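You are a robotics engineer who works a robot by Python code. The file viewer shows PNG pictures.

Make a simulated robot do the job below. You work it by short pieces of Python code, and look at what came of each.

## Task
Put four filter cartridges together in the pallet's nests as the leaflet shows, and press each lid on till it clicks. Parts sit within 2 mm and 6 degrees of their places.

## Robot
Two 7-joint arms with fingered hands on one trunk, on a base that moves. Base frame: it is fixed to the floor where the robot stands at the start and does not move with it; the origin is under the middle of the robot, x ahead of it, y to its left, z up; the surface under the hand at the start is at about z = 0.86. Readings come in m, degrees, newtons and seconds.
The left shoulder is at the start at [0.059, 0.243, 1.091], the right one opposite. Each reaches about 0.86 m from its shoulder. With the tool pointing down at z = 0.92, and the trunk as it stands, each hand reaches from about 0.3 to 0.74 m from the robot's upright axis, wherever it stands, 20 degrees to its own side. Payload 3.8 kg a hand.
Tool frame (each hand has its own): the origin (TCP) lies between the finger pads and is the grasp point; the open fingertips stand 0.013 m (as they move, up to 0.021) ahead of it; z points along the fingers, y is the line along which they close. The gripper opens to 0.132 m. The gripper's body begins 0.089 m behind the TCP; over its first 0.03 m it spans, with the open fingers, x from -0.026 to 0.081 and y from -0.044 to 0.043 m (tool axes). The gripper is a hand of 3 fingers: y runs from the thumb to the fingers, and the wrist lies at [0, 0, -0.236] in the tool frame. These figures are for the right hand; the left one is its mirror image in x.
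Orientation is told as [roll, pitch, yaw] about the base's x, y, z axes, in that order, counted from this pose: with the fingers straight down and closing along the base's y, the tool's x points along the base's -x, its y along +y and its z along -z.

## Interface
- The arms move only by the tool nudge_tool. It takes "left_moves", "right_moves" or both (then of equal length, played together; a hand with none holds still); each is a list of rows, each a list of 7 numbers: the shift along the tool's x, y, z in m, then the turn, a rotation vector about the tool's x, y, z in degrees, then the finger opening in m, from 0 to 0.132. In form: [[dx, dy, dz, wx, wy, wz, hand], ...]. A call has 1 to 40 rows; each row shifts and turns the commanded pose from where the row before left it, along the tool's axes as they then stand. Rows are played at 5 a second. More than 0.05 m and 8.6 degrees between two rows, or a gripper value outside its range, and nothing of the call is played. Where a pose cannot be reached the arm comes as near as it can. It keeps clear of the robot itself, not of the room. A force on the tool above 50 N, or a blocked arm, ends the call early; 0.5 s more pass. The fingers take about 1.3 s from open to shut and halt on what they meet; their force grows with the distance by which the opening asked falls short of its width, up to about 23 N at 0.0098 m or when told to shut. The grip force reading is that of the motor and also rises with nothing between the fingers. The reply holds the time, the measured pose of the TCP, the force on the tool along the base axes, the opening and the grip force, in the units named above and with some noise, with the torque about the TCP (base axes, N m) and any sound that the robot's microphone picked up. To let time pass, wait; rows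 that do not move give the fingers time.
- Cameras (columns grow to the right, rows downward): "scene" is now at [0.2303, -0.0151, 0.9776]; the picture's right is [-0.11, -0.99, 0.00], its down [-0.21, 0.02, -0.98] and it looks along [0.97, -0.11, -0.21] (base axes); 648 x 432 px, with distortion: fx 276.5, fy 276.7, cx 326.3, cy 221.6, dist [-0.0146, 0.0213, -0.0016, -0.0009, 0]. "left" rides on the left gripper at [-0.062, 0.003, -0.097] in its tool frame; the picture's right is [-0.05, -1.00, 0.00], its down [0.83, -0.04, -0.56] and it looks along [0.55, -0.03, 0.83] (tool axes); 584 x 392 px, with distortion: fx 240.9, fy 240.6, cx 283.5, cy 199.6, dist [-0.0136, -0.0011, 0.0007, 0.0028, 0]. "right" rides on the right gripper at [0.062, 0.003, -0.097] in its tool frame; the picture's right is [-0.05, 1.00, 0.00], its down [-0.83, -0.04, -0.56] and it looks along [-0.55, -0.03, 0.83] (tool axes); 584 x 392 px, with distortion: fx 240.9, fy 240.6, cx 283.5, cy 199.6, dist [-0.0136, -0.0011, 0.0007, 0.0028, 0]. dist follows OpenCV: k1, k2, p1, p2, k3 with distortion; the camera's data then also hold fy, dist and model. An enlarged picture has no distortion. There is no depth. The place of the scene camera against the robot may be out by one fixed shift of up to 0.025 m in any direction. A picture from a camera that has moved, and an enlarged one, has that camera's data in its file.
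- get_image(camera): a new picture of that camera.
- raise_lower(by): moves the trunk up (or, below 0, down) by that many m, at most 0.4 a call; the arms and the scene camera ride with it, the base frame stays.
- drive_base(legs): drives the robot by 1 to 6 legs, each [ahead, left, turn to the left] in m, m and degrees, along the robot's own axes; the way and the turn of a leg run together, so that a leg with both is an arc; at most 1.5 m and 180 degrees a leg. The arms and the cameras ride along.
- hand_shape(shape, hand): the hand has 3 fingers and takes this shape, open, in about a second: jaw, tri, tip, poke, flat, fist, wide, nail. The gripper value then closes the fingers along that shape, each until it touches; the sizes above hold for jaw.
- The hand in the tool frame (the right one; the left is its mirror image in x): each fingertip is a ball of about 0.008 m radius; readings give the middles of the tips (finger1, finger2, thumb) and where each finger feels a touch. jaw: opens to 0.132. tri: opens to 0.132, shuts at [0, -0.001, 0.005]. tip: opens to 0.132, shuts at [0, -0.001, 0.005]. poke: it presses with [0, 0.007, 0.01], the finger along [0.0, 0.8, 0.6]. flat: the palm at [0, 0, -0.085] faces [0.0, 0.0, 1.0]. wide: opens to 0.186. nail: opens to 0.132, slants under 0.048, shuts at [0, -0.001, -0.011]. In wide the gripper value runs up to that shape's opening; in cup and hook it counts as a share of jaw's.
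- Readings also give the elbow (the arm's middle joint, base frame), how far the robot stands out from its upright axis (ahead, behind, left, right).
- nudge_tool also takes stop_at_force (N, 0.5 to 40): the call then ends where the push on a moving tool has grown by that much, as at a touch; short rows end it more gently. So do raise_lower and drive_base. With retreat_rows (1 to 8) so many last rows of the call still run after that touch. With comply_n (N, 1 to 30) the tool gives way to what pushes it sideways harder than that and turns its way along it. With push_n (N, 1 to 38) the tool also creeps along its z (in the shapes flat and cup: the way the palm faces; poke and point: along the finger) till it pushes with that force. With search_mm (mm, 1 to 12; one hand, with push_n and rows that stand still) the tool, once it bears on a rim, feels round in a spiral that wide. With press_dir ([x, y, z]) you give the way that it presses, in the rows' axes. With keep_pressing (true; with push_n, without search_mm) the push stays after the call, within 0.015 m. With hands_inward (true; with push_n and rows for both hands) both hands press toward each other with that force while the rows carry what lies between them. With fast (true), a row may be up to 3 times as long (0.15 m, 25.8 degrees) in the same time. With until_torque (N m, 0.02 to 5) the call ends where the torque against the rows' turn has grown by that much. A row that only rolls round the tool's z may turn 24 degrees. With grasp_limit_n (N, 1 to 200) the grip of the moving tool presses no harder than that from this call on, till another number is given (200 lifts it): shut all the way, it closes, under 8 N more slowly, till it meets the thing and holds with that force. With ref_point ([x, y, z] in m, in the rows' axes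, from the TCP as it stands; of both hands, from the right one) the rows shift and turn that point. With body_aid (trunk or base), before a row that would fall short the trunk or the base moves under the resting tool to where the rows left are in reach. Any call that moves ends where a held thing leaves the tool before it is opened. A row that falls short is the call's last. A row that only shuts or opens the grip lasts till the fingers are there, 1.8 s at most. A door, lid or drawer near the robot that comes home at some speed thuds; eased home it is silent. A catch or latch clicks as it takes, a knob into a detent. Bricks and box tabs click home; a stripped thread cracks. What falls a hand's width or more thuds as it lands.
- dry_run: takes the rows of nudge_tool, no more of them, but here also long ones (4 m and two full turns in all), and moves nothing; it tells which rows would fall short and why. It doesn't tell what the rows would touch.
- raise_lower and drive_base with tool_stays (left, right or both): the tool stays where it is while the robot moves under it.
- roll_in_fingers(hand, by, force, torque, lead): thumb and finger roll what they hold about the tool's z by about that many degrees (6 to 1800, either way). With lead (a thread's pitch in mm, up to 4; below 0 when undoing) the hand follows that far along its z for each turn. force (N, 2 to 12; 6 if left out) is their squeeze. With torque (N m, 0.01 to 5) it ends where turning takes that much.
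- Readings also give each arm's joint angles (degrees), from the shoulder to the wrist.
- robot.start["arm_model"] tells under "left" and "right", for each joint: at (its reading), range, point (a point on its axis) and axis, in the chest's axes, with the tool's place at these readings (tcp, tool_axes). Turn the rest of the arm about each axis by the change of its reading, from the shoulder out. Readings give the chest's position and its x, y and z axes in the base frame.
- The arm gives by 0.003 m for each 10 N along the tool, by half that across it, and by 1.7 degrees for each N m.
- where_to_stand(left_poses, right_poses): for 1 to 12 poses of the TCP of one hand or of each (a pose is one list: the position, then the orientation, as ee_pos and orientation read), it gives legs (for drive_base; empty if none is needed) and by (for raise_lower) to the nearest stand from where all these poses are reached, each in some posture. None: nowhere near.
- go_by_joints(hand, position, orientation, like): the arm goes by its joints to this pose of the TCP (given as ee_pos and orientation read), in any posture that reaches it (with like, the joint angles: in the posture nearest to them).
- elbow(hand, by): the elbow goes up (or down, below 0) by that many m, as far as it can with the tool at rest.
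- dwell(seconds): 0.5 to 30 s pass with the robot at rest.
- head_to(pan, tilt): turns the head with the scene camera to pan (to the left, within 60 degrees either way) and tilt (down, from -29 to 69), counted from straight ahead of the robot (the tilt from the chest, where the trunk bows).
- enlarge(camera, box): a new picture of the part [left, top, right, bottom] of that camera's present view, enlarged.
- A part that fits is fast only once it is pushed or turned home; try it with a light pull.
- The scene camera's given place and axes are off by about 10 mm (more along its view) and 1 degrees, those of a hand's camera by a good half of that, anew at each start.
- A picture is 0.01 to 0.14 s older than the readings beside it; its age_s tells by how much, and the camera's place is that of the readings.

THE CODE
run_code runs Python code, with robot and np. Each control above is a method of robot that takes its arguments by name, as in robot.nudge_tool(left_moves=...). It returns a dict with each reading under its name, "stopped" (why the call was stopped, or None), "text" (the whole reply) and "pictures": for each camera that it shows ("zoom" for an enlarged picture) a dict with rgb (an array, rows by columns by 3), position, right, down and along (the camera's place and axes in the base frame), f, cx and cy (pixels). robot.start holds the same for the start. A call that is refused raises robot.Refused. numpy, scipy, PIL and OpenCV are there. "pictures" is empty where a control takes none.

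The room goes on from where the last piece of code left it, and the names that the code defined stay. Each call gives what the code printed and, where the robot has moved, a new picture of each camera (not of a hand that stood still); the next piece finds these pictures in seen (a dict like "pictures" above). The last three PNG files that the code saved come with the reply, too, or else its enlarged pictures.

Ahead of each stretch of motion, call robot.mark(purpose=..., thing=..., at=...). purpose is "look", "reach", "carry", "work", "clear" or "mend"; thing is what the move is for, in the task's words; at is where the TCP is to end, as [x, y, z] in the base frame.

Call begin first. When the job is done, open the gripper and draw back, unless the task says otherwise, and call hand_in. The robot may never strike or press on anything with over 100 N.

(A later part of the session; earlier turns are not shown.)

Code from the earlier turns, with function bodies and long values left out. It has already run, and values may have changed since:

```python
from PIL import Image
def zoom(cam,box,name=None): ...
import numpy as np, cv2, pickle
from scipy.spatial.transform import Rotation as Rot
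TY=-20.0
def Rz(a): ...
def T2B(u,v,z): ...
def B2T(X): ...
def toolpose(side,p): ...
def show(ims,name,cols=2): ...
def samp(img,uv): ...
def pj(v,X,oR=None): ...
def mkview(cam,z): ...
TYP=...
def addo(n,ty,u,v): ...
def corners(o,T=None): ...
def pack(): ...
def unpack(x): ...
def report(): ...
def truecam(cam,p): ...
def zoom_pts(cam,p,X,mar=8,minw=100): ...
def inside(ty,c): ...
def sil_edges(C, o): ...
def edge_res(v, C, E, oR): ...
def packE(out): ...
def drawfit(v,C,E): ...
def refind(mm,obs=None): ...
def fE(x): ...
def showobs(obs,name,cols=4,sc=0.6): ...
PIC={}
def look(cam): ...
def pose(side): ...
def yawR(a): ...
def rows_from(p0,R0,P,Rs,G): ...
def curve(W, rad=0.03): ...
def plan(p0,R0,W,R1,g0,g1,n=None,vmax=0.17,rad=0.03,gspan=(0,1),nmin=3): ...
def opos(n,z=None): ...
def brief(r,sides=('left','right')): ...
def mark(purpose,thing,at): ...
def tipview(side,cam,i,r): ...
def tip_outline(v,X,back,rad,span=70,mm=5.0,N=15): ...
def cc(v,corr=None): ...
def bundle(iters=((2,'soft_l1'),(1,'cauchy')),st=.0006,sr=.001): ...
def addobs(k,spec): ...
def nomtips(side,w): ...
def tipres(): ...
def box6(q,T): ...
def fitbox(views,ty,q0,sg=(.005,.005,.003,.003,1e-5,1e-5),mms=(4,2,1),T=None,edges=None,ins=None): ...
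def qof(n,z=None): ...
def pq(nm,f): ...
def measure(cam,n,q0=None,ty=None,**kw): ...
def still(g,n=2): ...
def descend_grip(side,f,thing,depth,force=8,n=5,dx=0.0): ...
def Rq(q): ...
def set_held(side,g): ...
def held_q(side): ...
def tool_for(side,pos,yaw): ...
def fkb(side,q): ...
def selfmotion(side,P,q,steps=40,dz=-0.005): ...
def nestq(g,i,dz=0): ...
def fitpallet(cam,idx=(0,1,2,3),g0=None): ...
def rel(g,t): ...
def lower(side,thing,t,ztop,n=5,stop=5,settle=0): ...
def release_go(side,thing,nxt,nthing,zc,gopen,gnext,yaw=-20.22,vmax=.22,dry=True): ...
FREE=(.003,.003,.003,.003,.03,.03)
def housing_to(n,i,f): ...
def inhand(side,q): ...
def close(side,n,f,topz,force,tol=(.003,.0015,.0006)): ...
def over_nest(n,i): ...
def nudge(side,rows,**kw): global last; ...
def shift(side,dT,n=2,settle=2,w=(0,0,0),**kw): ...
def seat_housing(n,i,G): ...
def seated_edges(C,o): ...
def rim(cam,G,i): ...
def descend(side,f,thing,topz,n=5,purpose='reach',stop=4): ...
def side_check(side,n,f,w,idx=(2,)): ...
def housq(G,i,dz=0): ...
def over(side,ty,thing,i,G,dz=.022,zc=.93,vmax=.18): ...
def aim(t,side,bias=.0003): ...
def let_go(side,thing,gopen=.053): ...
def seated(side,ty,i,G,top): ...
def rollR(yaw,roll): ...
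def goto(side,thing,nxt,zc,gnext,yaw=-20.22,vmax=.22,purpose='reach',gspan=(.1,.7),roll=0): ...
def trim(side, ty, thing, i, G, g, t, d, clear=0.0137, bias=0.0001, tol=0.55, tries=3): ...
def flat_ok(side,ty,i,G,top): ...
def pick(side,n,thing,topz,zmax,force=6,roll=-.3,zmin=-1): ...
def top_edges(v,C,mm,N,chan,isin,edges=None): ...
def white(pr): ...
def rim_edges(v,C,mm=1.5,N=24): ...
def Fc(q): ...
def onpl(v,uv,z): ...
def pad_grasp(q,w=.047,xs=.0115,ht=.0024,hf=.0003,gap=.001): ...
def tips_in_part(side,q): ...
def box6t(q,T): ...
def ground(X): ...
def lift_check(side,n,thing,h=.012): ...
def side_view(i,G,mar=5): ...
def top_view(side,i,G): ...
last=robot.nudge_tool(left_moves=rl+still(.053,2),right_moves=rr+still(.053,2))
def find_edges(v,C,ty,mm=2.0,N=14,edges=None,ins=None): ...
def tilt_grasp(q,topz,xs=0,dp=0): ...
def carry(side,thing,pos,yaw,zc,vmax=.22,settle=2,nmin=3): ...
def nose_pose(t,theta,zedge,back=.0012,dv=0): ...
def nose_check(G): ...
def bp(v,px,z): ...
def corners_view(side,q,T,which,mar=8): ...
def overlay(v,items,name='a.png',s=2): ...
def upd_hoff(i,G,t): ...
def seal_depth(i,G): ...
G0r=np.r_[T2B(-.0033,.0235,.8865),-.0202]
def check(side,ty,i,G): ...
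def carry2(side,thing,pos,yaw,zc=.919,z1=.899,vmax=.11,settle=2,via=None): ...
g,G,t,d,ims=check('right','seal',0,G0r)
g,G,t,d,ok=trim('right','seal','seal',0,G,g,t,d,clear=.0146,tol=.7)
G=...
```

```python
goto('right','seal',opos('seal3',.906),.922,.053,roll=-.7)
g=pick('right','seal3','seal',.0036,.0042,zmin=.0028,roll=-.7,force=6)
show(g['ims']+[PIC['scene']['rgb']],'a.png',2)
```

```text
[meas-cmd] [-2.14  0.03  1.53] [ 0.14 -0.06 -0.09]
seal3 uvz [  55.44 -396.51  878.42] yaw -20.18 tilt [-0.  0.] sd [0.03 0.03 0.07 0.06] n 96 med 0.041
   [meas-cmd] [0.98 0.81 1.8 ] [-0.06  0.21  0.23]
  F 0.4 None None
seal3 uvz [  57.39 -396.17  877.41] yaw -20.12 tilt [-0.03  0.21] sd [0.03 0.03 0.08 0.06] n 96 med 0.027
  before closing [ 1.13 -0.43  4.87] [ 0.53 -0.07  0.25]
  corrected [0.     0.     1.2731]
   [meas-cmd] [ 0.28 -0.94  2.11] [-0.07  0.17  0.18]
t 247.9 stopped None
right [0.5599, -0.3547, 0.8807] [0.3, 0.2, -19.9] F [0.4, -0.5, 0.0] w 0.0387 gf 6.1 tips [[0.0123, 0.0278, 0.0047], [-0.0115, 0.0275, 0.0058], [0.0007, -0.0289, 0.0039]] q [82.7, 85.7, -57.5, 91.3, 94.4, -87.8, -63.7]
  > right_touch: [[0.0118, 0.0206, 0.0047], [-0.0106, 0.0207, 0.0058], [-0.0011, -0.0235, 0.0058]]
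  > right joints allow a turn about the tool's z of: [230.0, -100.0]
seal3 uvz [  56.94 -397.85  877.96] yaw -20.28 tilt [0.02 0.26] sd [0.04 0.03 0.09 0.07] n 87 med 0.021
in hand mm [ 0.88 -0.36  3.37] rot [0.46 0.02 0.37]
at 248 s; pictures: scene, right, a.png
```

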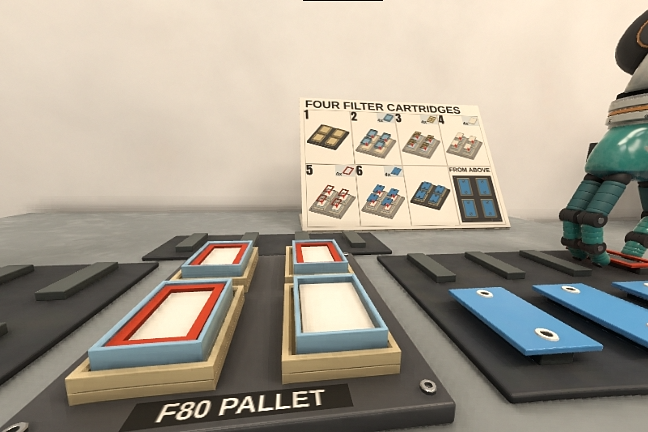

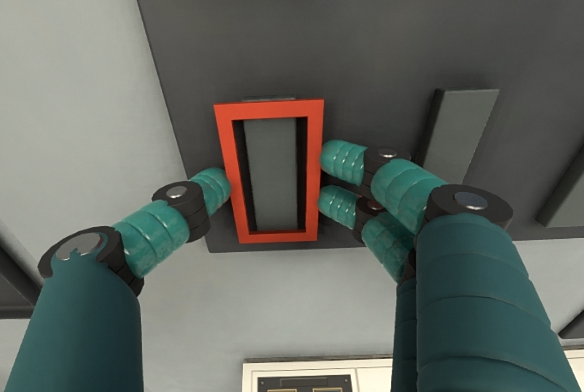

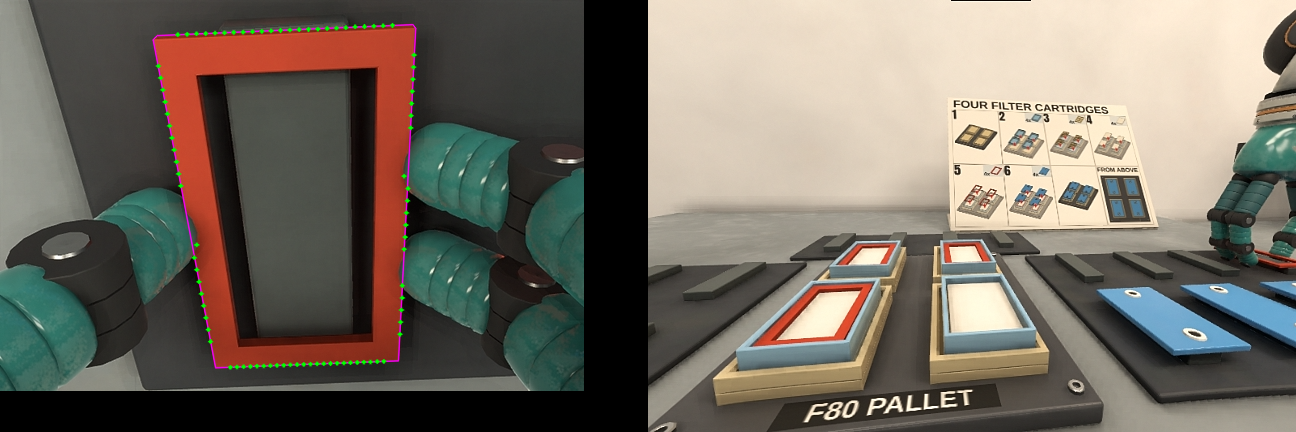

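```python
t=housq(G0r,2,.0135);carry2('right','seal',t[:3]+Rz(TY)@np.array([-.0007,0,0]),t[3]*1000,via=.01,vmax=.12)
g,G,t,d,ims=check('right','seal',2,G0r)
show(ims,'a.png',2)
```

```text
[meas-cmd] [0.11 1.94 0.02] [ 0.34 -0.03 -0.12]
t 253.6 stopped None
right [0.5794, 0.0333, 0.9109] [0.9, -0.3, -20.0] F [-0.2, -0.2, 0.1] w 0.039 gf 5.9 tips [[0.0123, 0.0278, 0.0047], [-0.0111, 0.0272, 0.005], [-0.0001, -0.0287, 0.0044]] q [103.3, 45.2, -62.8, 115.8, 91.5, -97.5, 2.8]
  > left_mean force: [0.23, 0.22, -0.08]
  > right_mean force: [0.25, -0.01, 0.16]
  > right_touch: [[0.0113, 0.0202, 0.0047], [-0.0111, 0.0216, 0.005], [-0.0004, -0.0213, 0.0036]]
  > right joints allow a turn about the tool's z of: [170.0, -170.0]
at-target mm [ 0.9452  3.2057 -1.9643] [ 0.32 -0.33 -0.3 ]
seal uvz [-57.52 -21.44 907.77] yaw -20.62 tilt [-0.29  0.23] sd [0.04 0.03 0.09 0.07] n 84 med 0.012
  in-hand change [0.09 0.44 0.34] -0.26 [-0.71  0.43]
in hand mm [0.78 0.08 3.04] rot [1.17 0.46 0.63]
pallet [ -1.94  24.65 886.18] -20.22 n {0: 75, 1: 25, 2: 56, 3: 38} med 0.056
rim2 uvz [-56.56 -23.9  895.56] yaw -19.96 tilt [ 0. -0.] sd [0.04 0.07 0.1  0.11] n 30 med 0.024
  rim vs stored [-0.05  0.04 -0.02]
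rel mm [-0.95  2.47 12.21] yaw -0.66 tilt [-0.29  0.23]
at 254 s; pictures: scene, right, a.png
```

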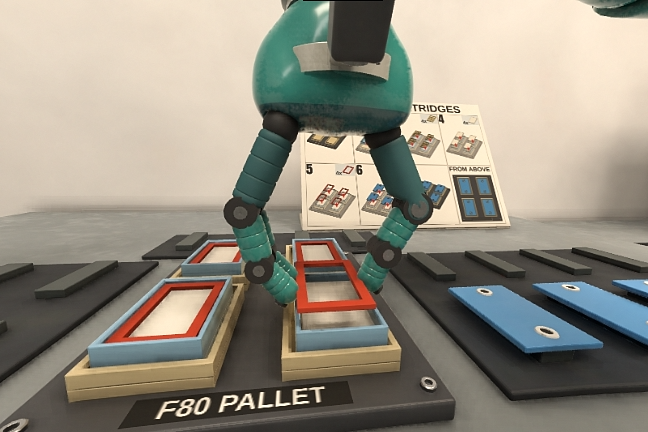

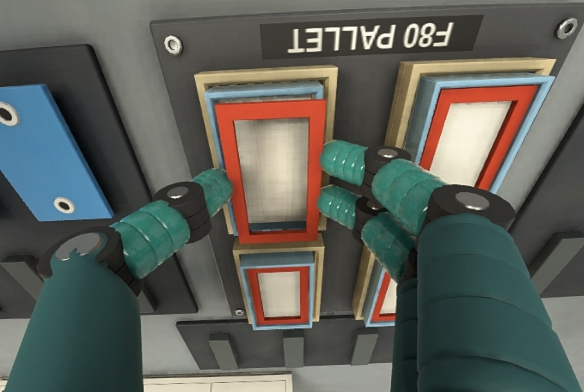

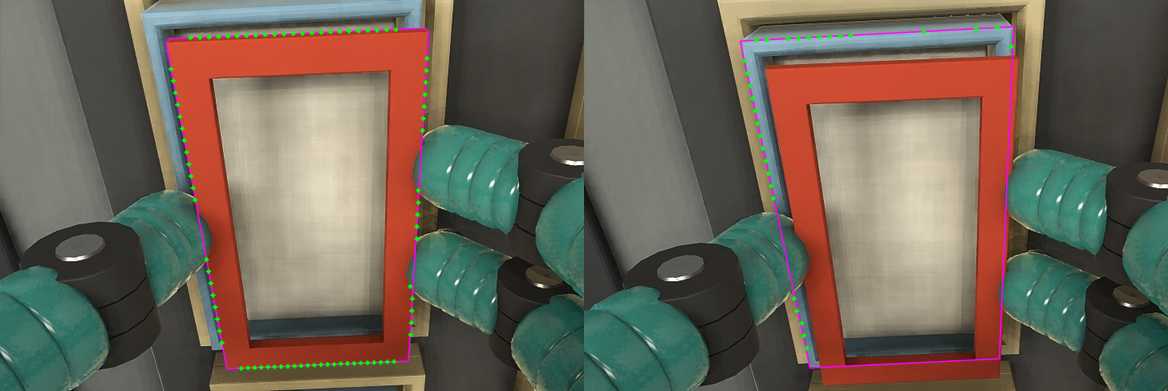

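```python
g,G,t,d,ok=trim('right','seal','seal',2,G,g,t,d,clear=.0146,tol=.8)
print(ok)
if ok:
    let_go('right','seal');G=fitpallet('right',g0=G);sd_=seal_depth(2,G)
    show([side_view(2,G),top_view('right',2,G)],'a.png',2)
```

```text
[meas-cmd] [-1.15 -0.22  0.38] [ 0.05 -0.04  0.03]
  F [-0.6, 0.6, 0.1] None
seal uvz [-57.81 -25.97 907.45] yaw -19.9 tilt [-0.7   0.19] sd [0.04 0.04 0.09 0.08] n 85 med 0.014
  in-hand change [ 0.01  0.01 -0.04] -0.08 [-0.12 -0.03]
pallet [ -2.74  23.18 887.08] -20.26 n {0: 60, 1: 23, 2: 61, 3: 43} med 0.032
rim2 uvz [-57.35 -25.37 896.5 ] yaw -20.21 tilt [-0.  0.] sd [0.28 0.13 0.1  0.15] n 11 med 0.069
  rim vs stored [-0.    0.01  0.02]
rel mm [-0.46 -0.61 10.99] yaw 0.31 tilt [-0.58  0.22]
True
   [meas-cmd] [-1.05 -0.25  0.48] [ 0.04 -0.04 -0.01]
pallet [ -2.64  23.41 886.68] -20.26 n {0: 83, 1: 27, 2: 70, 3: 42} med 0.03
seal in uvz [-57.89 -25.71 893.72] yaw -20.72 tilt [-0.3   0.16] sd [0.04 0.03 0.11 0.08] n 96 med 0.032
rel mm [-0.63 -0.56 -2.37] yaw -0.6 tilt [-0.3   0.16]
at 256 s; pictures: scene, right, a.png
```

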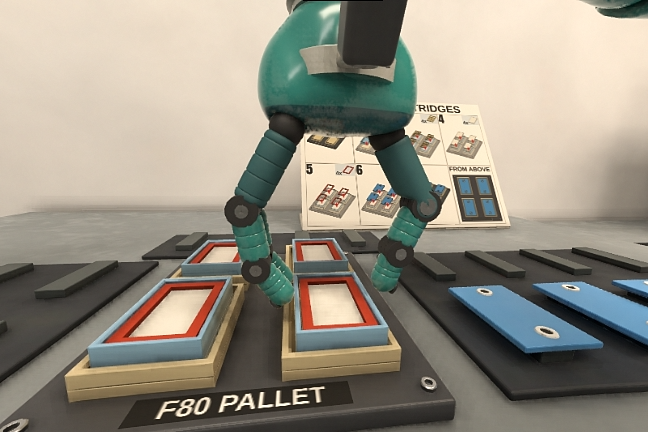

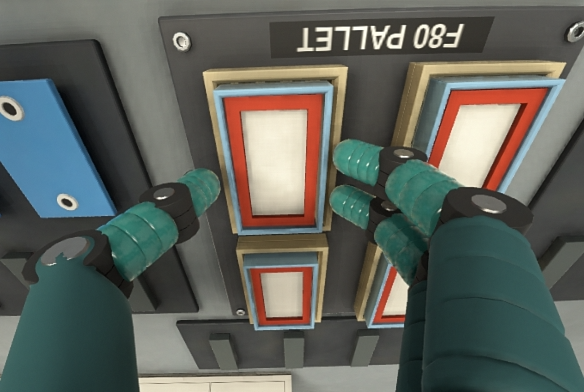

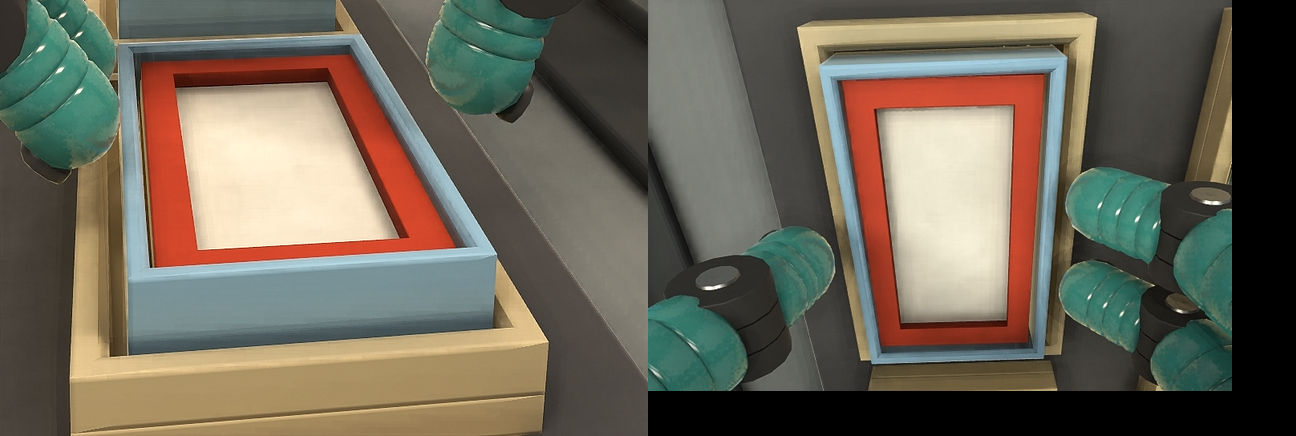

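```python
goto('right','lid',opos('lid0',.910),.922,.062,roll=-.7)
f=measure('right','lid0')
z1=zoom('scene',(352,160,512,228));z2=zoom('scene',(440,270,620,390))
show(f['ims']+[z1['rgb'],z2['rgb']],'a.png',2)
```

```text
[meas-cmd] [ 1.42 -0.7   1.62] [ 0.14 -0.01  0.16]
lid0 uvz [ -62.73 -156.63  881.8 ] yaw -20.13 tilt [-0.  0.] sd [0.03 0.03 0.07 0.06] n 86 med 0.027
at 257 s; pictures: scene, right, a.png
```

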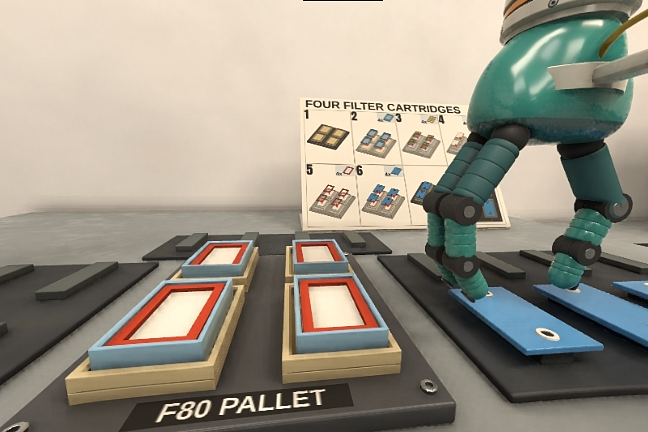

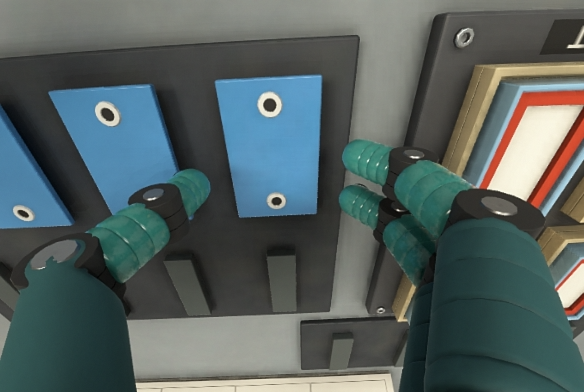

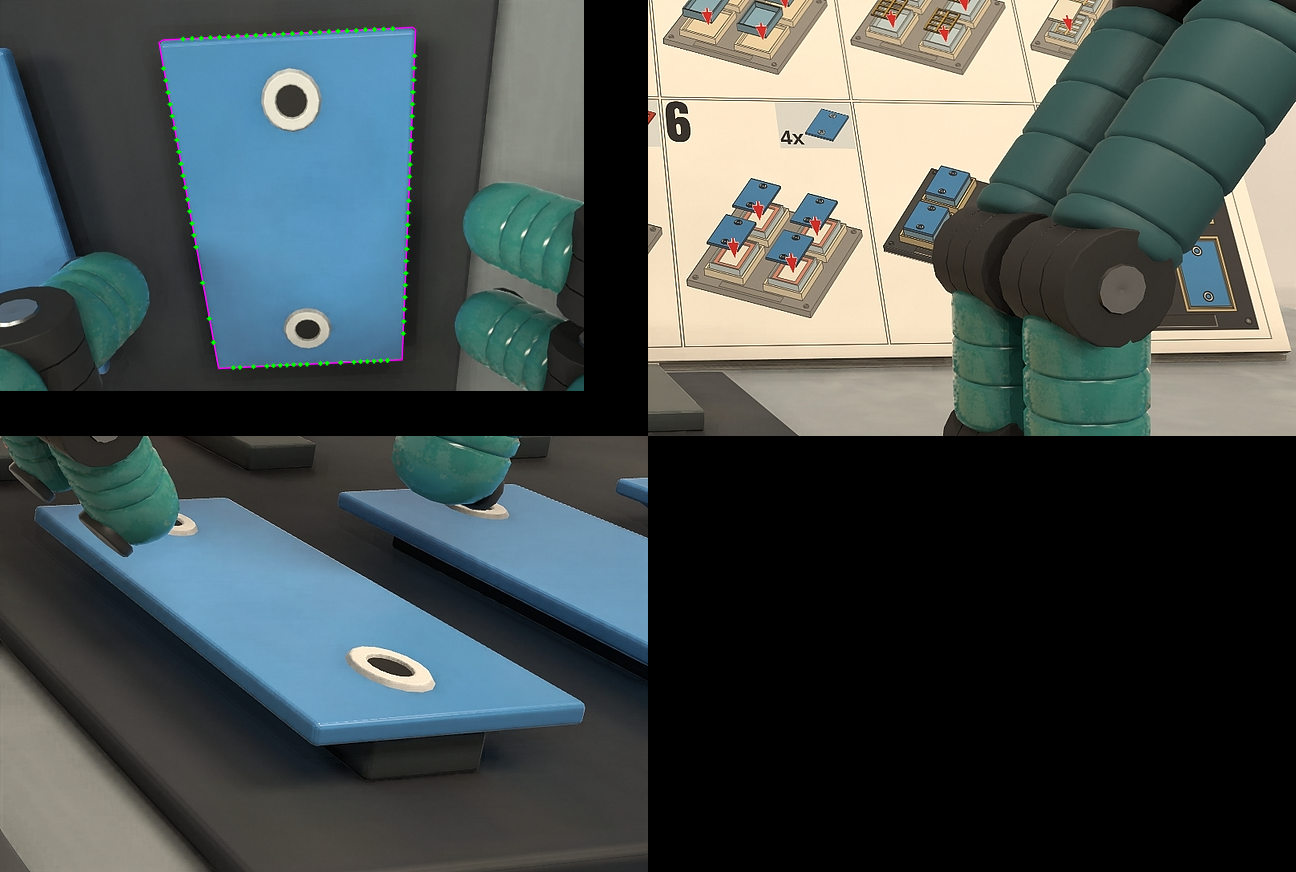

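```python
g=pick('right','lid0','lid',.0027,.0034,zmin=.0019,roll=-.7,force=6)
show(g['ims']+[zoom_pts('scene',PIC['scene'],box6(g['q'],TYP['lid']),mar=14)['rgb']],'a.png',2)
```

```text
lid0 uvz [ -62.73 -156.63  881.8 ] yaw -20.12 tilt [-0.  0.] sd [0.03 0.03 0.07 0.06] n 86 med 0.027
   [meas-cmd] [-1.76 -0.11  0.89] [0.21 0.07 0.1 ]
  F -0.1 None None
lid0 uvz [ -64.19 -157.22  880.75] yaw -20.22 tilt [-0.03  0.09] sd [0.03 0.03 0.07 0.06] n 88 med 0.014
  before closing [-1.73 -1.16  3.01] [0.79 0.01 0.04]
  corrected [ 0.     -1.5562  0.    ]
   [meas-cmd] [0.15 0.35 2.02] [ 0.25 -0.04  0.12]
t 260.4 stopped None
right [0.5275, -0.0902, 0.8839] [0.8, -0.1, -20.2] F [-0.9, -0.4, -0.5] w 0.0456 gf 6.2 tips [[0.0114, 0.0317, 0.0048], [-0.0117, 0.0312, 0.0044], [0.0004, -0.0326, 0.004]] q [90.7, 69.2, -58.8, 128.0, 91.2, -92.6, -10.6]
  > right_touch: [[0.011, 0.0255, 0.0051], [-0.0117, 0.0258, 0.0051], [0.0, -0.0249, 0.0038]]
  > right joints allow a turn about the tool's z of: [180.0, -160.0]
lid0 uvz [ -62.67 -157.08  881.36] yaw -20.0 tilt [-0.28  0.15] sd [0.03 0.04 0.08 0.07] n 78 med 0.012
in hand mm [-1.35  0.07  3.54] rot [ 1.08  0.18 -0.16]
at 260 s; pictures: scene, right, a.png
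```

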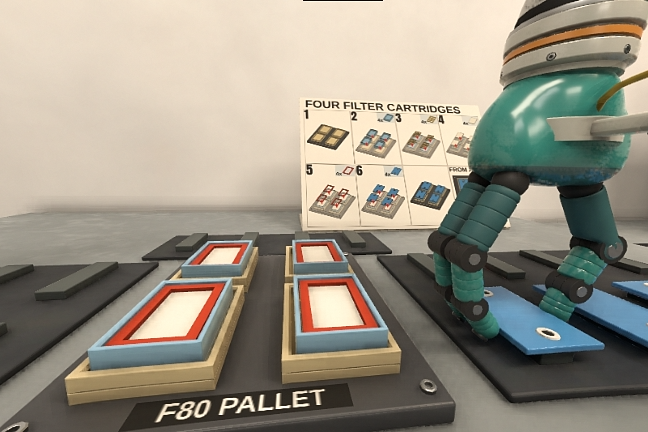

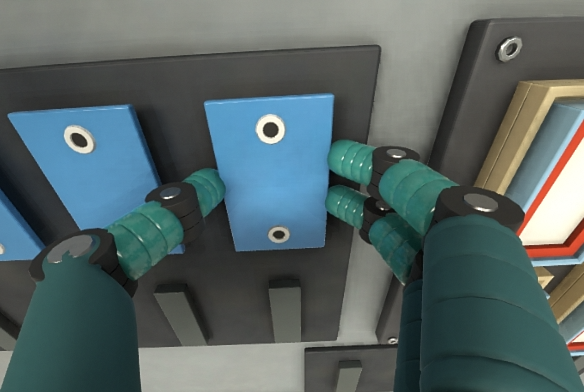

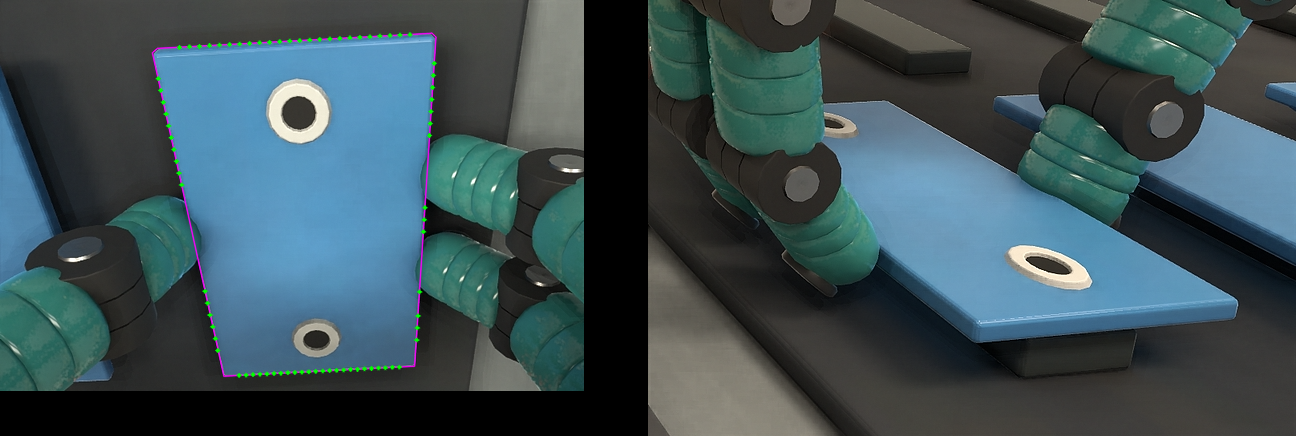

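```python
def rings(side,q):
    out=[];ims=[]
    for s in (-1,1):
        c=q[:3]+Rq(q)@np.array([s*.028,0,.0005])
        X=c+np.array([[.01,.01,0],[-.01,-.01,0],[.01,-.01,0],[-.01,.01,0]])
        v=zoom_pts(side,PIC[side],X,mar=4,minw=100);im=v['rgb'].astype(float)
        uv=pj(v,c[None],cc(v))[0];sc=v['f']/np.linalg.norm(c-cc(v)[0])*.001
        yy,xx=np.mgrid[:im.shape[0],:im.shape[1]];m=np.hypot(xx-uv[0],yy-uv[1])<7*sc
        gray=im.max(2);thr=(np.percentile(gray[m],4)+np.percentile(im[...,0][m],85))/2
        lab,n=ndi.label(m&(gray<thr));k=np.argmax(np.bincount(lab.ravel())[1:])+1;cy,cx=ndi.center_of_mass(lab==k)
        o,R=cc(v);r=R.T@np.array([(cx-v['cx'])/v['f'],(cy-v['cy'])/v['f'],1]);n_=Rq(q)[:,2]
        P=o+r*((c-o)@n_)/(r@n_);out.append((P-q[:3])@Rq(q)*1000)
    return np.array(out)
from scipy import ndimage as ndi
RREF=rings('right',g['q']);print(RREF.round(2))
t=housq(G0r,1,.014);carry2('right','lid',t[:3],t[3]*1000,vmax=.11,zc=.92,z1=.902)
def check_lid(i,G):
    hq=held_q('right')
    g=measure('right','lid',q0=hq,ty='lid',sg=(.002,.002,.002,.002,.02,.02),mms=(1.5,1,.7))
    dd=(g['q']-hq)*1000;print('  in-hand change',(dd[:3]@Rz(TY)).round(2),dd[3].round(2),np.degrees(dd[4:]/1000).round(2))
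    print('  rings vs held',(rings('right',hq)-RREF)[:,:2].round(2).tolist(),'vs fit',(rings('right',g['q'])-RREF)[:,:2].round(2).tolist())
    G=fitpallet('right',g0=G);t=housq(G,i)
    d=rel(g['q'],t);return g,G,t,d
g,G,t,d=check_lid(1,G0r)
v=zoom_pts('right',PIC['right'],box6(t,TYP['nest']),mar=5)
show(g['ims']+[overlay(v,[(t,(0,255,0),TYP['rim']),(nestq(G,1),(255,0,255),TYP['nest'])],name=None,s=1),side_view(1,G,mar=14)],'a.png',2)
```

```text
[[-27.98  -0.06   0.5 ]
 [ 28.69   0.08   0.5 ]]
   [meas-cmd] [-0.02  1.4   1.42] [0.04 0.13 0.22]
t 264.7 stopped None
right [0.7136, 0.0851, 0.911] [0.8, -0.1, -20.1] F [0.4, 0.0, -0.6] w 0.046 gf 5.9 tips [[0.0114, 0.0317, 0.0048], [-0.0117, 0.0312, 0.0044], [0.0004, -0.0326, 0.004]] q [109.9, 25.9, -65.5, 76.9, 86.7, -96.9, -16.0]
  > left_mean force: [-0.13, 0.18, 0.12]
  > right_mean force: [0.16, 0.09, 0.0]
  > right_touch: [[0.0111, 0.0257, 0.0052], [-0.0123, 0.0241, 0.0052], [0.0005, -0.0252, 0.0037]]
  > right joints allow a turn about the tool's z of: [190.0, -150.0]
at-target mm [ 0.3343  0.9327 -1.6583] [-0.13  0.23  0.1 ]
lid uvz [ 52.9   71.37 907.99] yaw -20.04 tilt [-0.2  0.3] sd [0.04 0.03 0.08 0.07] n 82 med 0.023
  in-hand change [ 0.37 -0.07 -0.25] -0.04 [0.   0.13]
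  rings vs held [[0.06, 0.01], [-0.11, -0.04]] vs fit [[-0.26, 0.05], [-0.21, 0.05]]
pallet [ -3.23  24.95 886.05] -20.19 n {0: 67, 1: 45, 2: 24, 3: 30} med 0.043
rel mm [ 0.63 -0.61 12.54] yaw 0.05 tilt [-0.2  0.3]
at 265 s; pictures: scene, right, a.png
```

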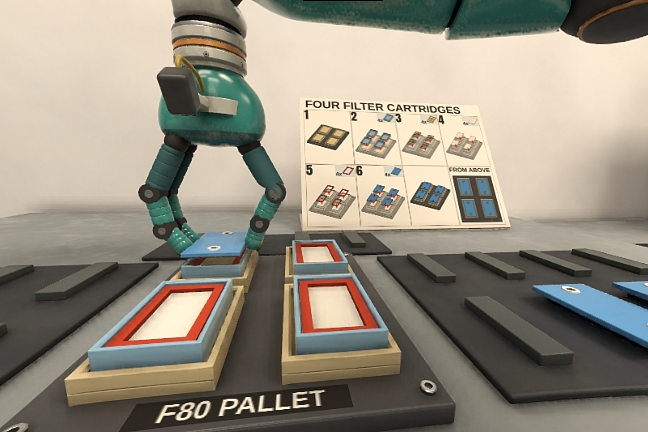

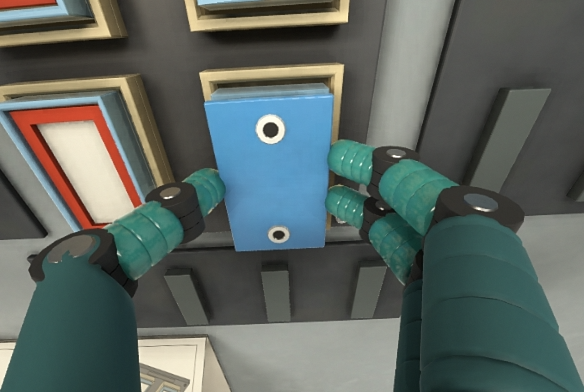

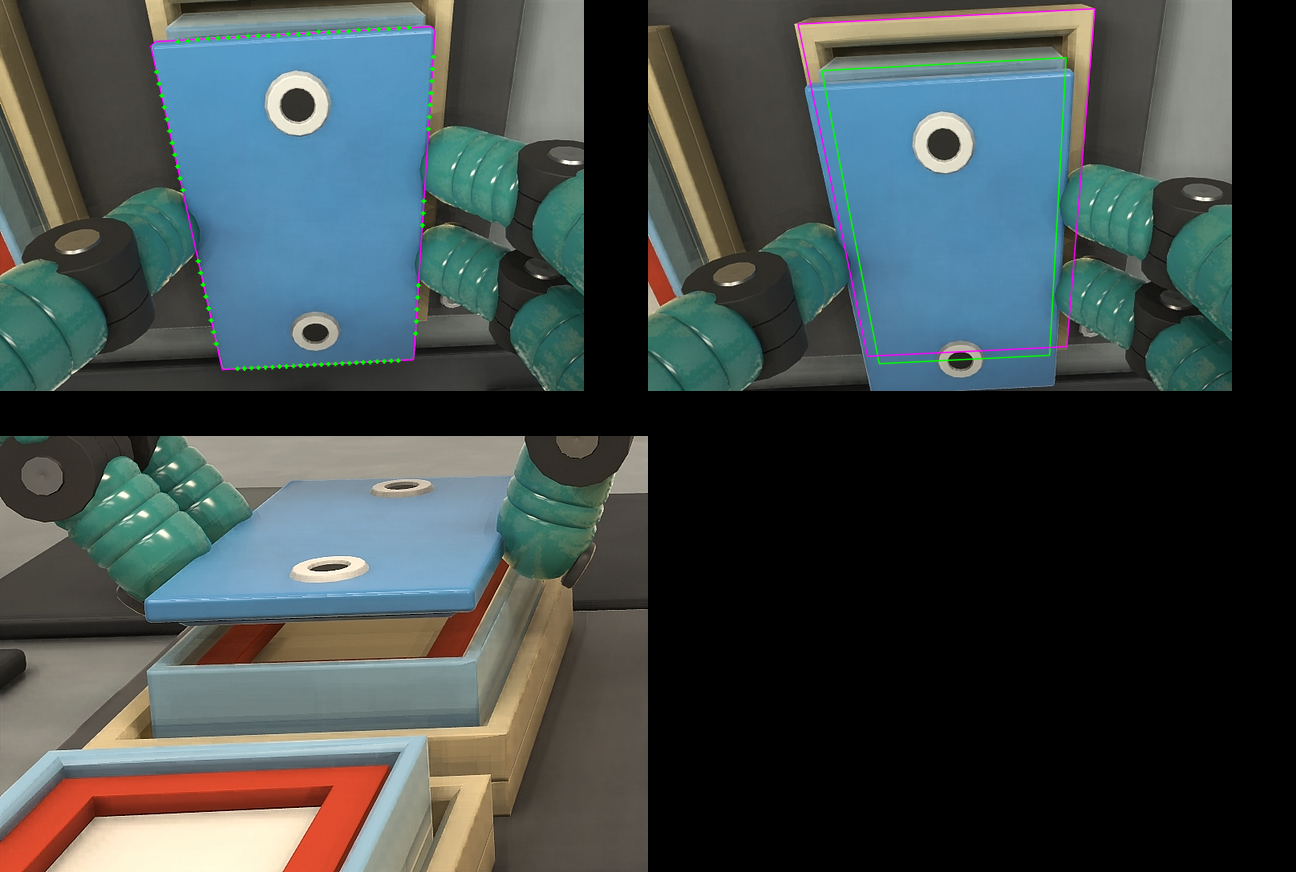

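```python
def seat(i,G,t,d,stop=5,extra=.0003):
    p,R=toolpose('right',PIC['right']);hq=held_q('right');e=t[:3]-hq[:3];drop=hq[2]-t[2]-.0038+extra
    dy=(t[3]-hq[3])*1000;R1=Rz(dy if abs(dy)>.3 else 0)@R
    W=[p+[e[0],e[1],-.35*drop],p+[e[0],e[1],-drop]]
    rows=plan(p,R,W,R1,0,0,n=6,rad=.002)
    mark('carry','lid',W[-1]);nudge('right',rows+still(0.,2),stop_at_force=stop);brief(last,('right',));look('scene')
    hq=held_q('right');print('  rings vs held',(rings('right',hq)-RREF)[:,:2].round(2).tolist())
    G=fitpallet('right',g0=G);t=housq(G,i);d=rel(hq,t);return G,t,d
G,t,d=seat(1,G,t,d)
show([top_view('right',1,G),side_view(1,G,mar=8)],'a.png',2)
```

```text
[meas-cmd] [ 0.15 -0.29  2.05] [0.04 0.09 0.16]
t 266.5 stopped None
right [0.7128, 0.0849, 0.9042] [0.8, -0.1, -20.2] F [0.6, -1.4, 2.5] w 0.046 gf 6.4 tips [[0.0114, 0.0317, 0.0048], [-0.0117, 0.0312, 0.0044], [0.0004, -0.0326, 0.004]] q [109.1, 25.9, -65.8, 77.3, 86.1, -96.3, -15.8]
  > left_mean force: [-0.21, -0.02, 0.03]
  > right_mean force: [0.03, -0.04, 3.28]
  > right_touch: [[0.0115, 0.0251, 0.0049], [-0.0119, 0.0252, 0.0051], [-0.0005, -0.0245, 0.0032]]
  > right joints allow a turn about the tool's z of: [190.0, -150.0]
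  > heard: snap
  rings vs held [[0.24, 0.06], [0.94, -0.05]]
pallet [ -2.57  23.14 885.2 ] -20.26 n {0: 64, 1: 55, 2: 24, 3: 30} med 0.057
rel mm [-0.52  0.17  4.99] yaw 0.1 tilt [-0.2   0.13]
at 267 s; pictures: scene, right, a.png
```

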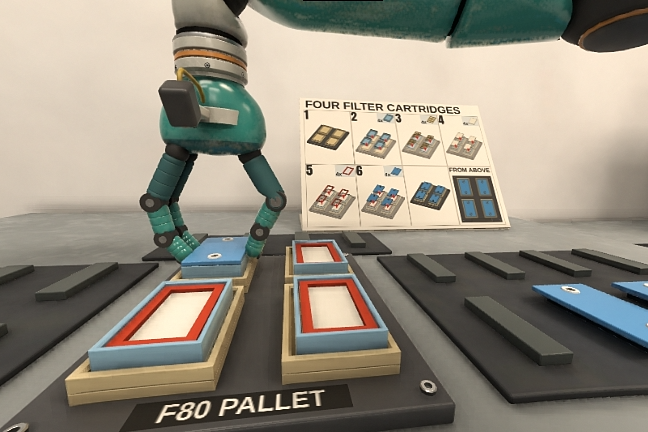

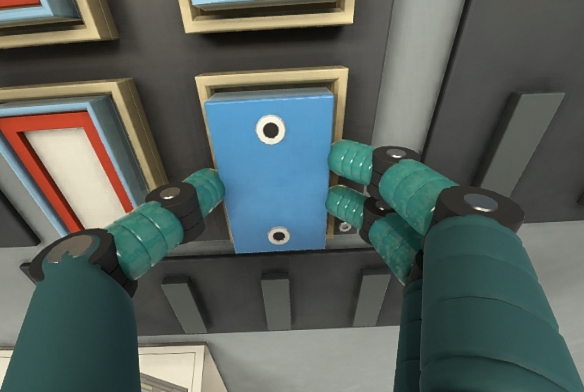

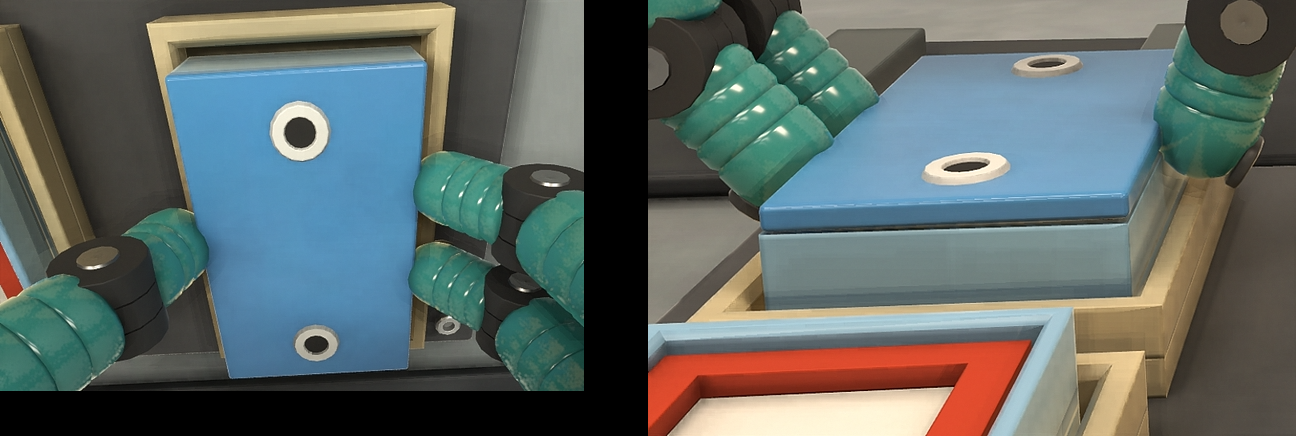

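```python
print(last['text'])
X=box6(housq(G,1,.002),TYP['rim'])[[1,2]]
v=zoom_pts('scene',PIC['scene'],X,mar=6,minw=90)
Image.fromarray(cv2.resize(v['rgb'],None,fx=2,fy=2,interpolation=cv2.INTER_CUBIC)).save('a.png')
```

```text
t: 266.5
left_ee_pos: [0.7452, 0.3254, 0.9771]
left_orientation: [-0.2, 0.0, -20.4]
left_contact_force: [0.1, 0.2, 1.1]
left_mean force: [-0.21, -0.02, 0.03]
left_torque: [0.02, 0.03, 0.0]
left_grip_width: 0.0524
left_finger_force: 0.0
left_shape: jaw
left_fingertips: [[-0.0121, 0.0336, 0.0043], [0.0126, 0.0342, 0.005], [0.0004, -0.0352, 0.0046]]
left_joint angles: [97.5, 86.3, -57.0, 111.3, -77.0, 97.6, -40.0]
left_elbow: [0.6187, 0.5958, 1.1679]
right_ee_pos: [0.7128, 0.0849, 0.9042]
right_orientation: [0.8, -0.1, -20.2]
right_contact_force: [0.6, -1.4, 2.5]
right_mean force: [0.03, -0.04, 3.28]
right_torque: [0.04, 0.01, 0.0]
right_grip_width: 0.046
right_finger_force: 6.4
right_shape: jaw
right_fingertips: [[0.0114, 0.0317, 0.0048], [-0.0117, 0.0312, 0.0044], [0.0004, -0.0326, 0.004]]
right_touch: [[0.0115, 0.0251, 0.0049], [-0.0119, 0.0252, 0.0051], [-0.0005, -0.0245, 0.0032]]
right_joint angles: [109.1, 25.9, -65.8, 77.3, 86.1, -96.3, -15.8]
right_elbow: [0.5133, -0.1403, 1.1046]
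right joints allow a turn about the tool's z of: [190.0, -150.0]
trunk travel left (down, up): [-0.404, 0.078]
robot x, y, heading: [0.2097, 0.2037, -20.0]
stands out: [0.556, 0.28, 0.574, 0.309]
chest position: [0.2428, 0.1949, 1.1064]
chest axes: [[0.8637, -0.3153, -0.3932], [0.343, 0.9393, 0.0], [0.3693, -0.1349, 0.9195]]
head pan, tilt: [-6.5, 12.2]
heard: snap
at 267 s; pictures: a.png
```

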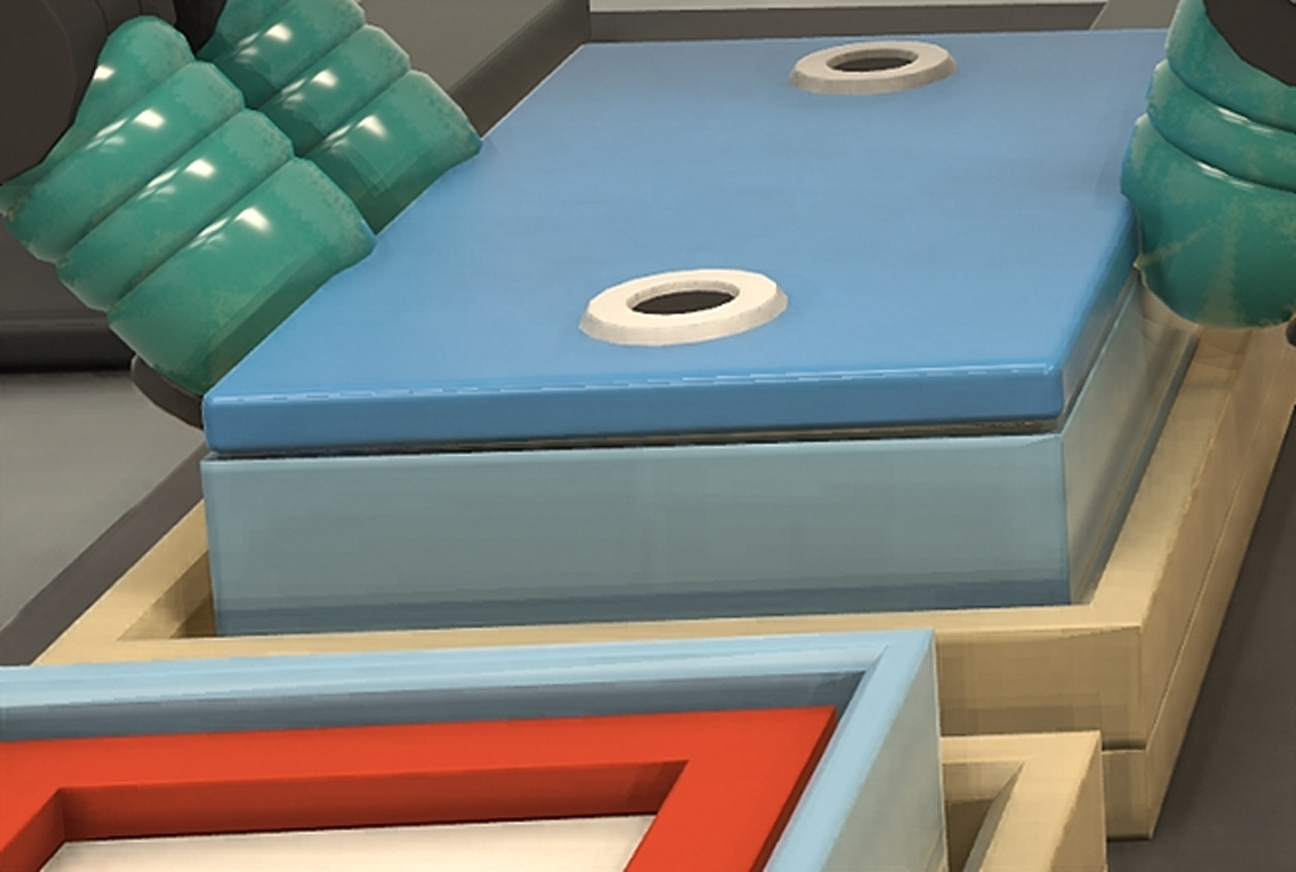

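```python
def over_lid(i,G,gp=.018,du=0):
    t=housq(G,i);p,R=toolpose('right',PIC['right'])
    mark('clear','lid',p);nudge('right',still(.057,1))
    top=np.r_[t[:2],t[2]+.005+.0143+.004]+Rz(t[3]*1000)@np.array([du,0,0]);R1=rollR(t[3]*1000,-.7)
    rows=plan(p,R,[np.r_[p[:2],top[2]],top],R1,.057,.057,n=3,rad=.002);rows[-1][6]=.045
    mark('reach','lid',top);nudge('right',rows+still(gp,2));look('scene');brief(last,('right',))
over_lid(1,G)
G=fitpallet('right',g0=G);t=housq(G,1);q=t.copy();q[2]+=.0045
f=measure('right','lid on',q0=q,ty='lid',sg=(.002,.002,.003,.002,.03,.03),mms=(1.5,1,.7));rel(f['q'],t)
def seam(i,G):
    X=box6(housq(G,i,.002),TYP['rim']);return zoom_pts('scene',PIC['scene'],X,mar=5,minw=90)['rgb']
show(f['ims']+[seam(1,G)],'a.png',2)
```

```text
[meas-cmd] [ 0.63 -0.47  1.17] [-0.06  0.26  0.2 ]
   [meas-cmd] [-0.88  0.82  1.68] [0.12 0.13 0.15]
t 270.3 stopped None
right [0.7146, 0.0835, 0.9158] [0.8, -0.1, -20.2] F [1.1, -1.2, 0.6] w 0.0179 gf 0.1 tips [[0.0121, 0.0164, 0.0041], [-0.0117, 0.0168, 0.0053], [-0.0003, -0.0166, 0.0042]] q [110.2, 26.0, -65.0, 76.6, 86.9, -97.5, -16.1]
  > left_mean force: [0.11, 0.12, -0.25]
  > right_mean force: [0.13, 0.07, 0.27]
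  > right joints allow a turn about the tool's z of: [190.0, -150.0]
pallet [ -3.16  24.73 887.5 ] -20.16 n {0: 48, 1: 57, 2: 26, 3: 30} med 0.094
lid on uvz [ 52.73  71.55 900.38] yaw -20.08 tilt [0.01 0.31] sd [0.04 0.05 0.1  0.1 ] n 65 med 0.02
rel mm [ 0.4  -0.23  3.48] yaw -0.02 tilt [0.01 0.31]
at 270 s; pictures: scene, right, a.png
```

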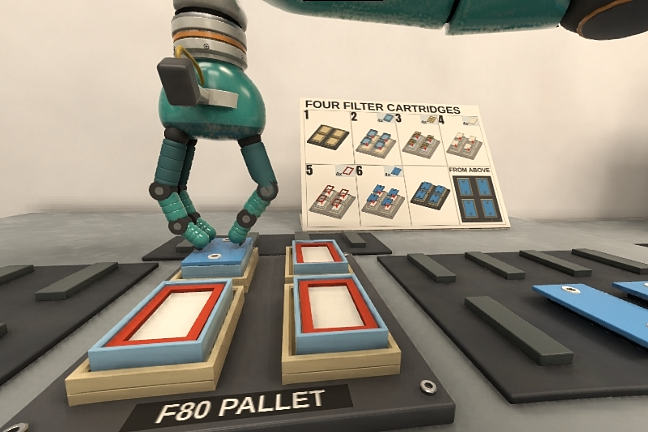

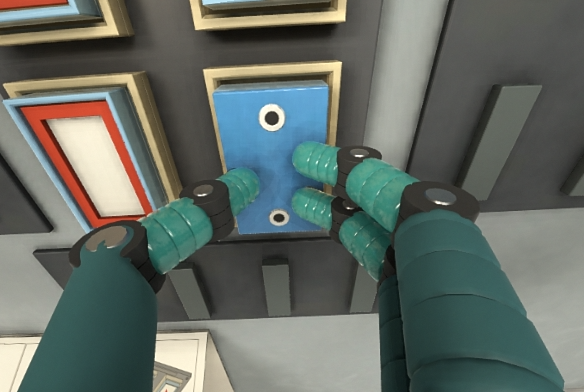

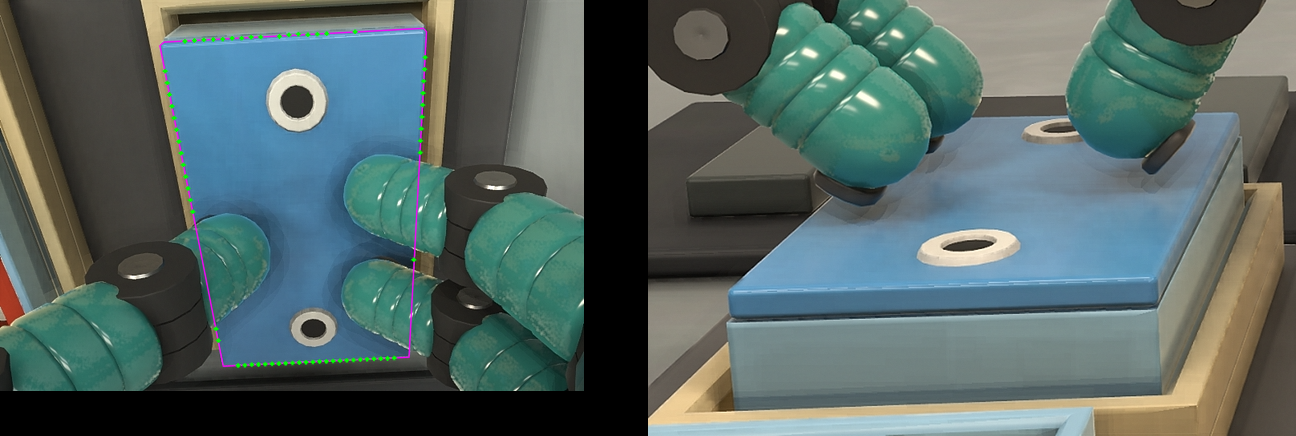

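```python
S0=seam(1,G)
p,R=toolpose('right',PIC['right']);mark('work','lid',p-[0,0,.01])
nudge('right',[[0,0,.0015,0,0,0,.018]]*12,stop_at_force=18);brief(last,('right',));look('scene')
show([S0,seam(1,G)],'a.png',2)
```

```text
[meas-cmd] [-0.13 -0.72 17.37] [-0.16 -0.13  0.22]
t 272.8 stopped stopped in row 10 (right hand): the force on the tool changed by as much as was asked; the commanded pose now lies on the row's line, as far along as the tool got
right [0.7152, 0.0835, 0.9156] [0.6, -0.2, -20.2] F [1.5, 0.8, 3.6] w 0.0159 gf 0.1 tips [[0.012, 0.0178, 0.0062], [-0.0126, 0.0178, 0.0059], [-0.0007, -0.018, 0.0046]] q [110.1, 25.7, -65.0, 76.5, 86.4, -97.6, -16.1]
  > right_touch: [-, -, [0.0016, -0.0216, 0.0146]]
  > right joints allow a turn about the tool's z of: [190.0, -150.0]
  > stopped in row 10 (right hand): the force on the tool changed by as much as was asked; the commanded pose now lies on the row's line, as far along as the tool got
at 273 s; pictures: scene, a.png
```

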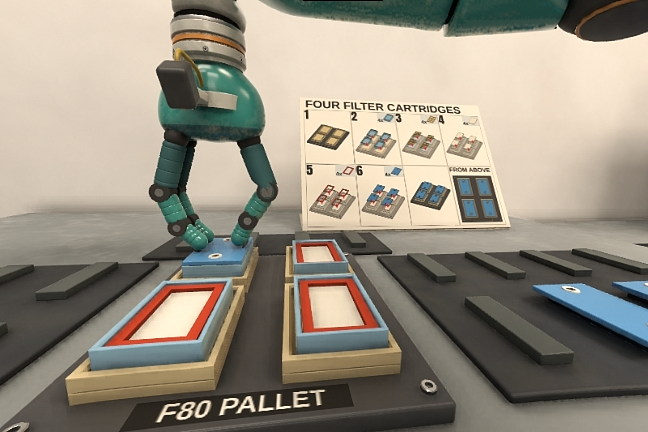

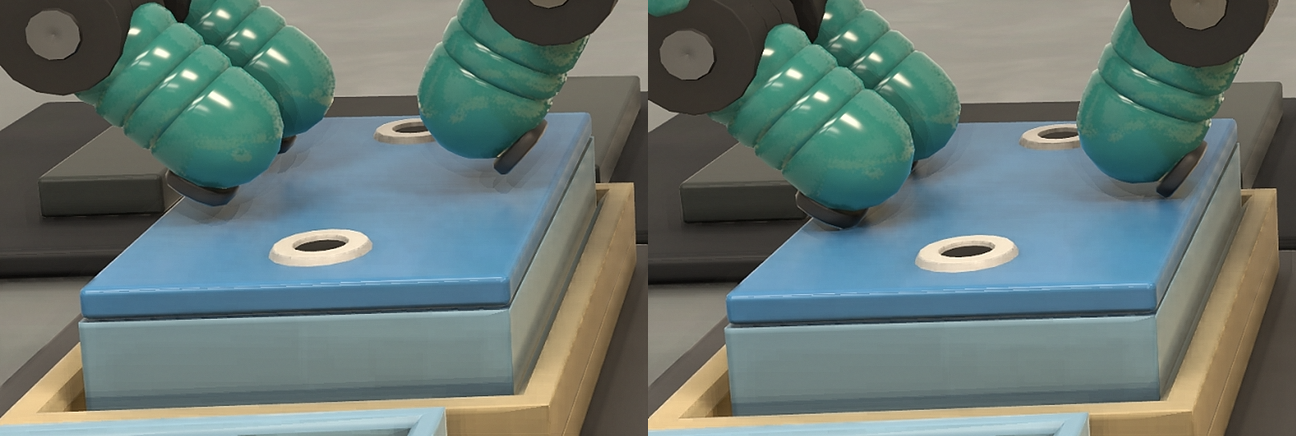

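```python
p,R=toolpose('right',PIC['right']);mark('work','lid',p-[0,0,.01])
nudge('right',[[0,0,-.002,0,0,0,.018],[0,0,0,0,0,0,.006]]+[[0,0,.002,0,0,0,.006]]*12,stop_at_force=30);brief(last,('right',));look('scene')
show([S0,seam(1,G)],'a.png',2)
```

```text
[meas-cmd] [ 0.61 -0.22 22.99] [-0.02  0.1  -0.18]
t 275.9 stopped stopped in row 12 (right hand): the force on the tool changed by as much as was asked; the commanded pose now lies on the row's line, as far along as the tool got
right [0.716, 0.0829, 0.9153] [0.6, -0.2, -20.2] F [0.3, -1.4, 5.7] w 0.0017 gf 0.2 tips [[0.0121, 0.0111, 0.0061], [-0.0123, 0.0105, 0.0044], [-0.0003, -0.0111, 0.0043]] q [110.0, 25.6, -64.7, 76.2, 86.1, -97.9, -16.4]
  > right_touch: [-, -, [0.0015, -0.0129, 0.0157]]
  > right joints allow a turn about the tool's z of: [190.0, -150.0]
  > stopped in row 12 (right hand): the force on the tool changed by as much as was asked; the commanded pose now lies on the row's line, as far along as the tool got
at 276 s; pictures: scene, right, a.png
```

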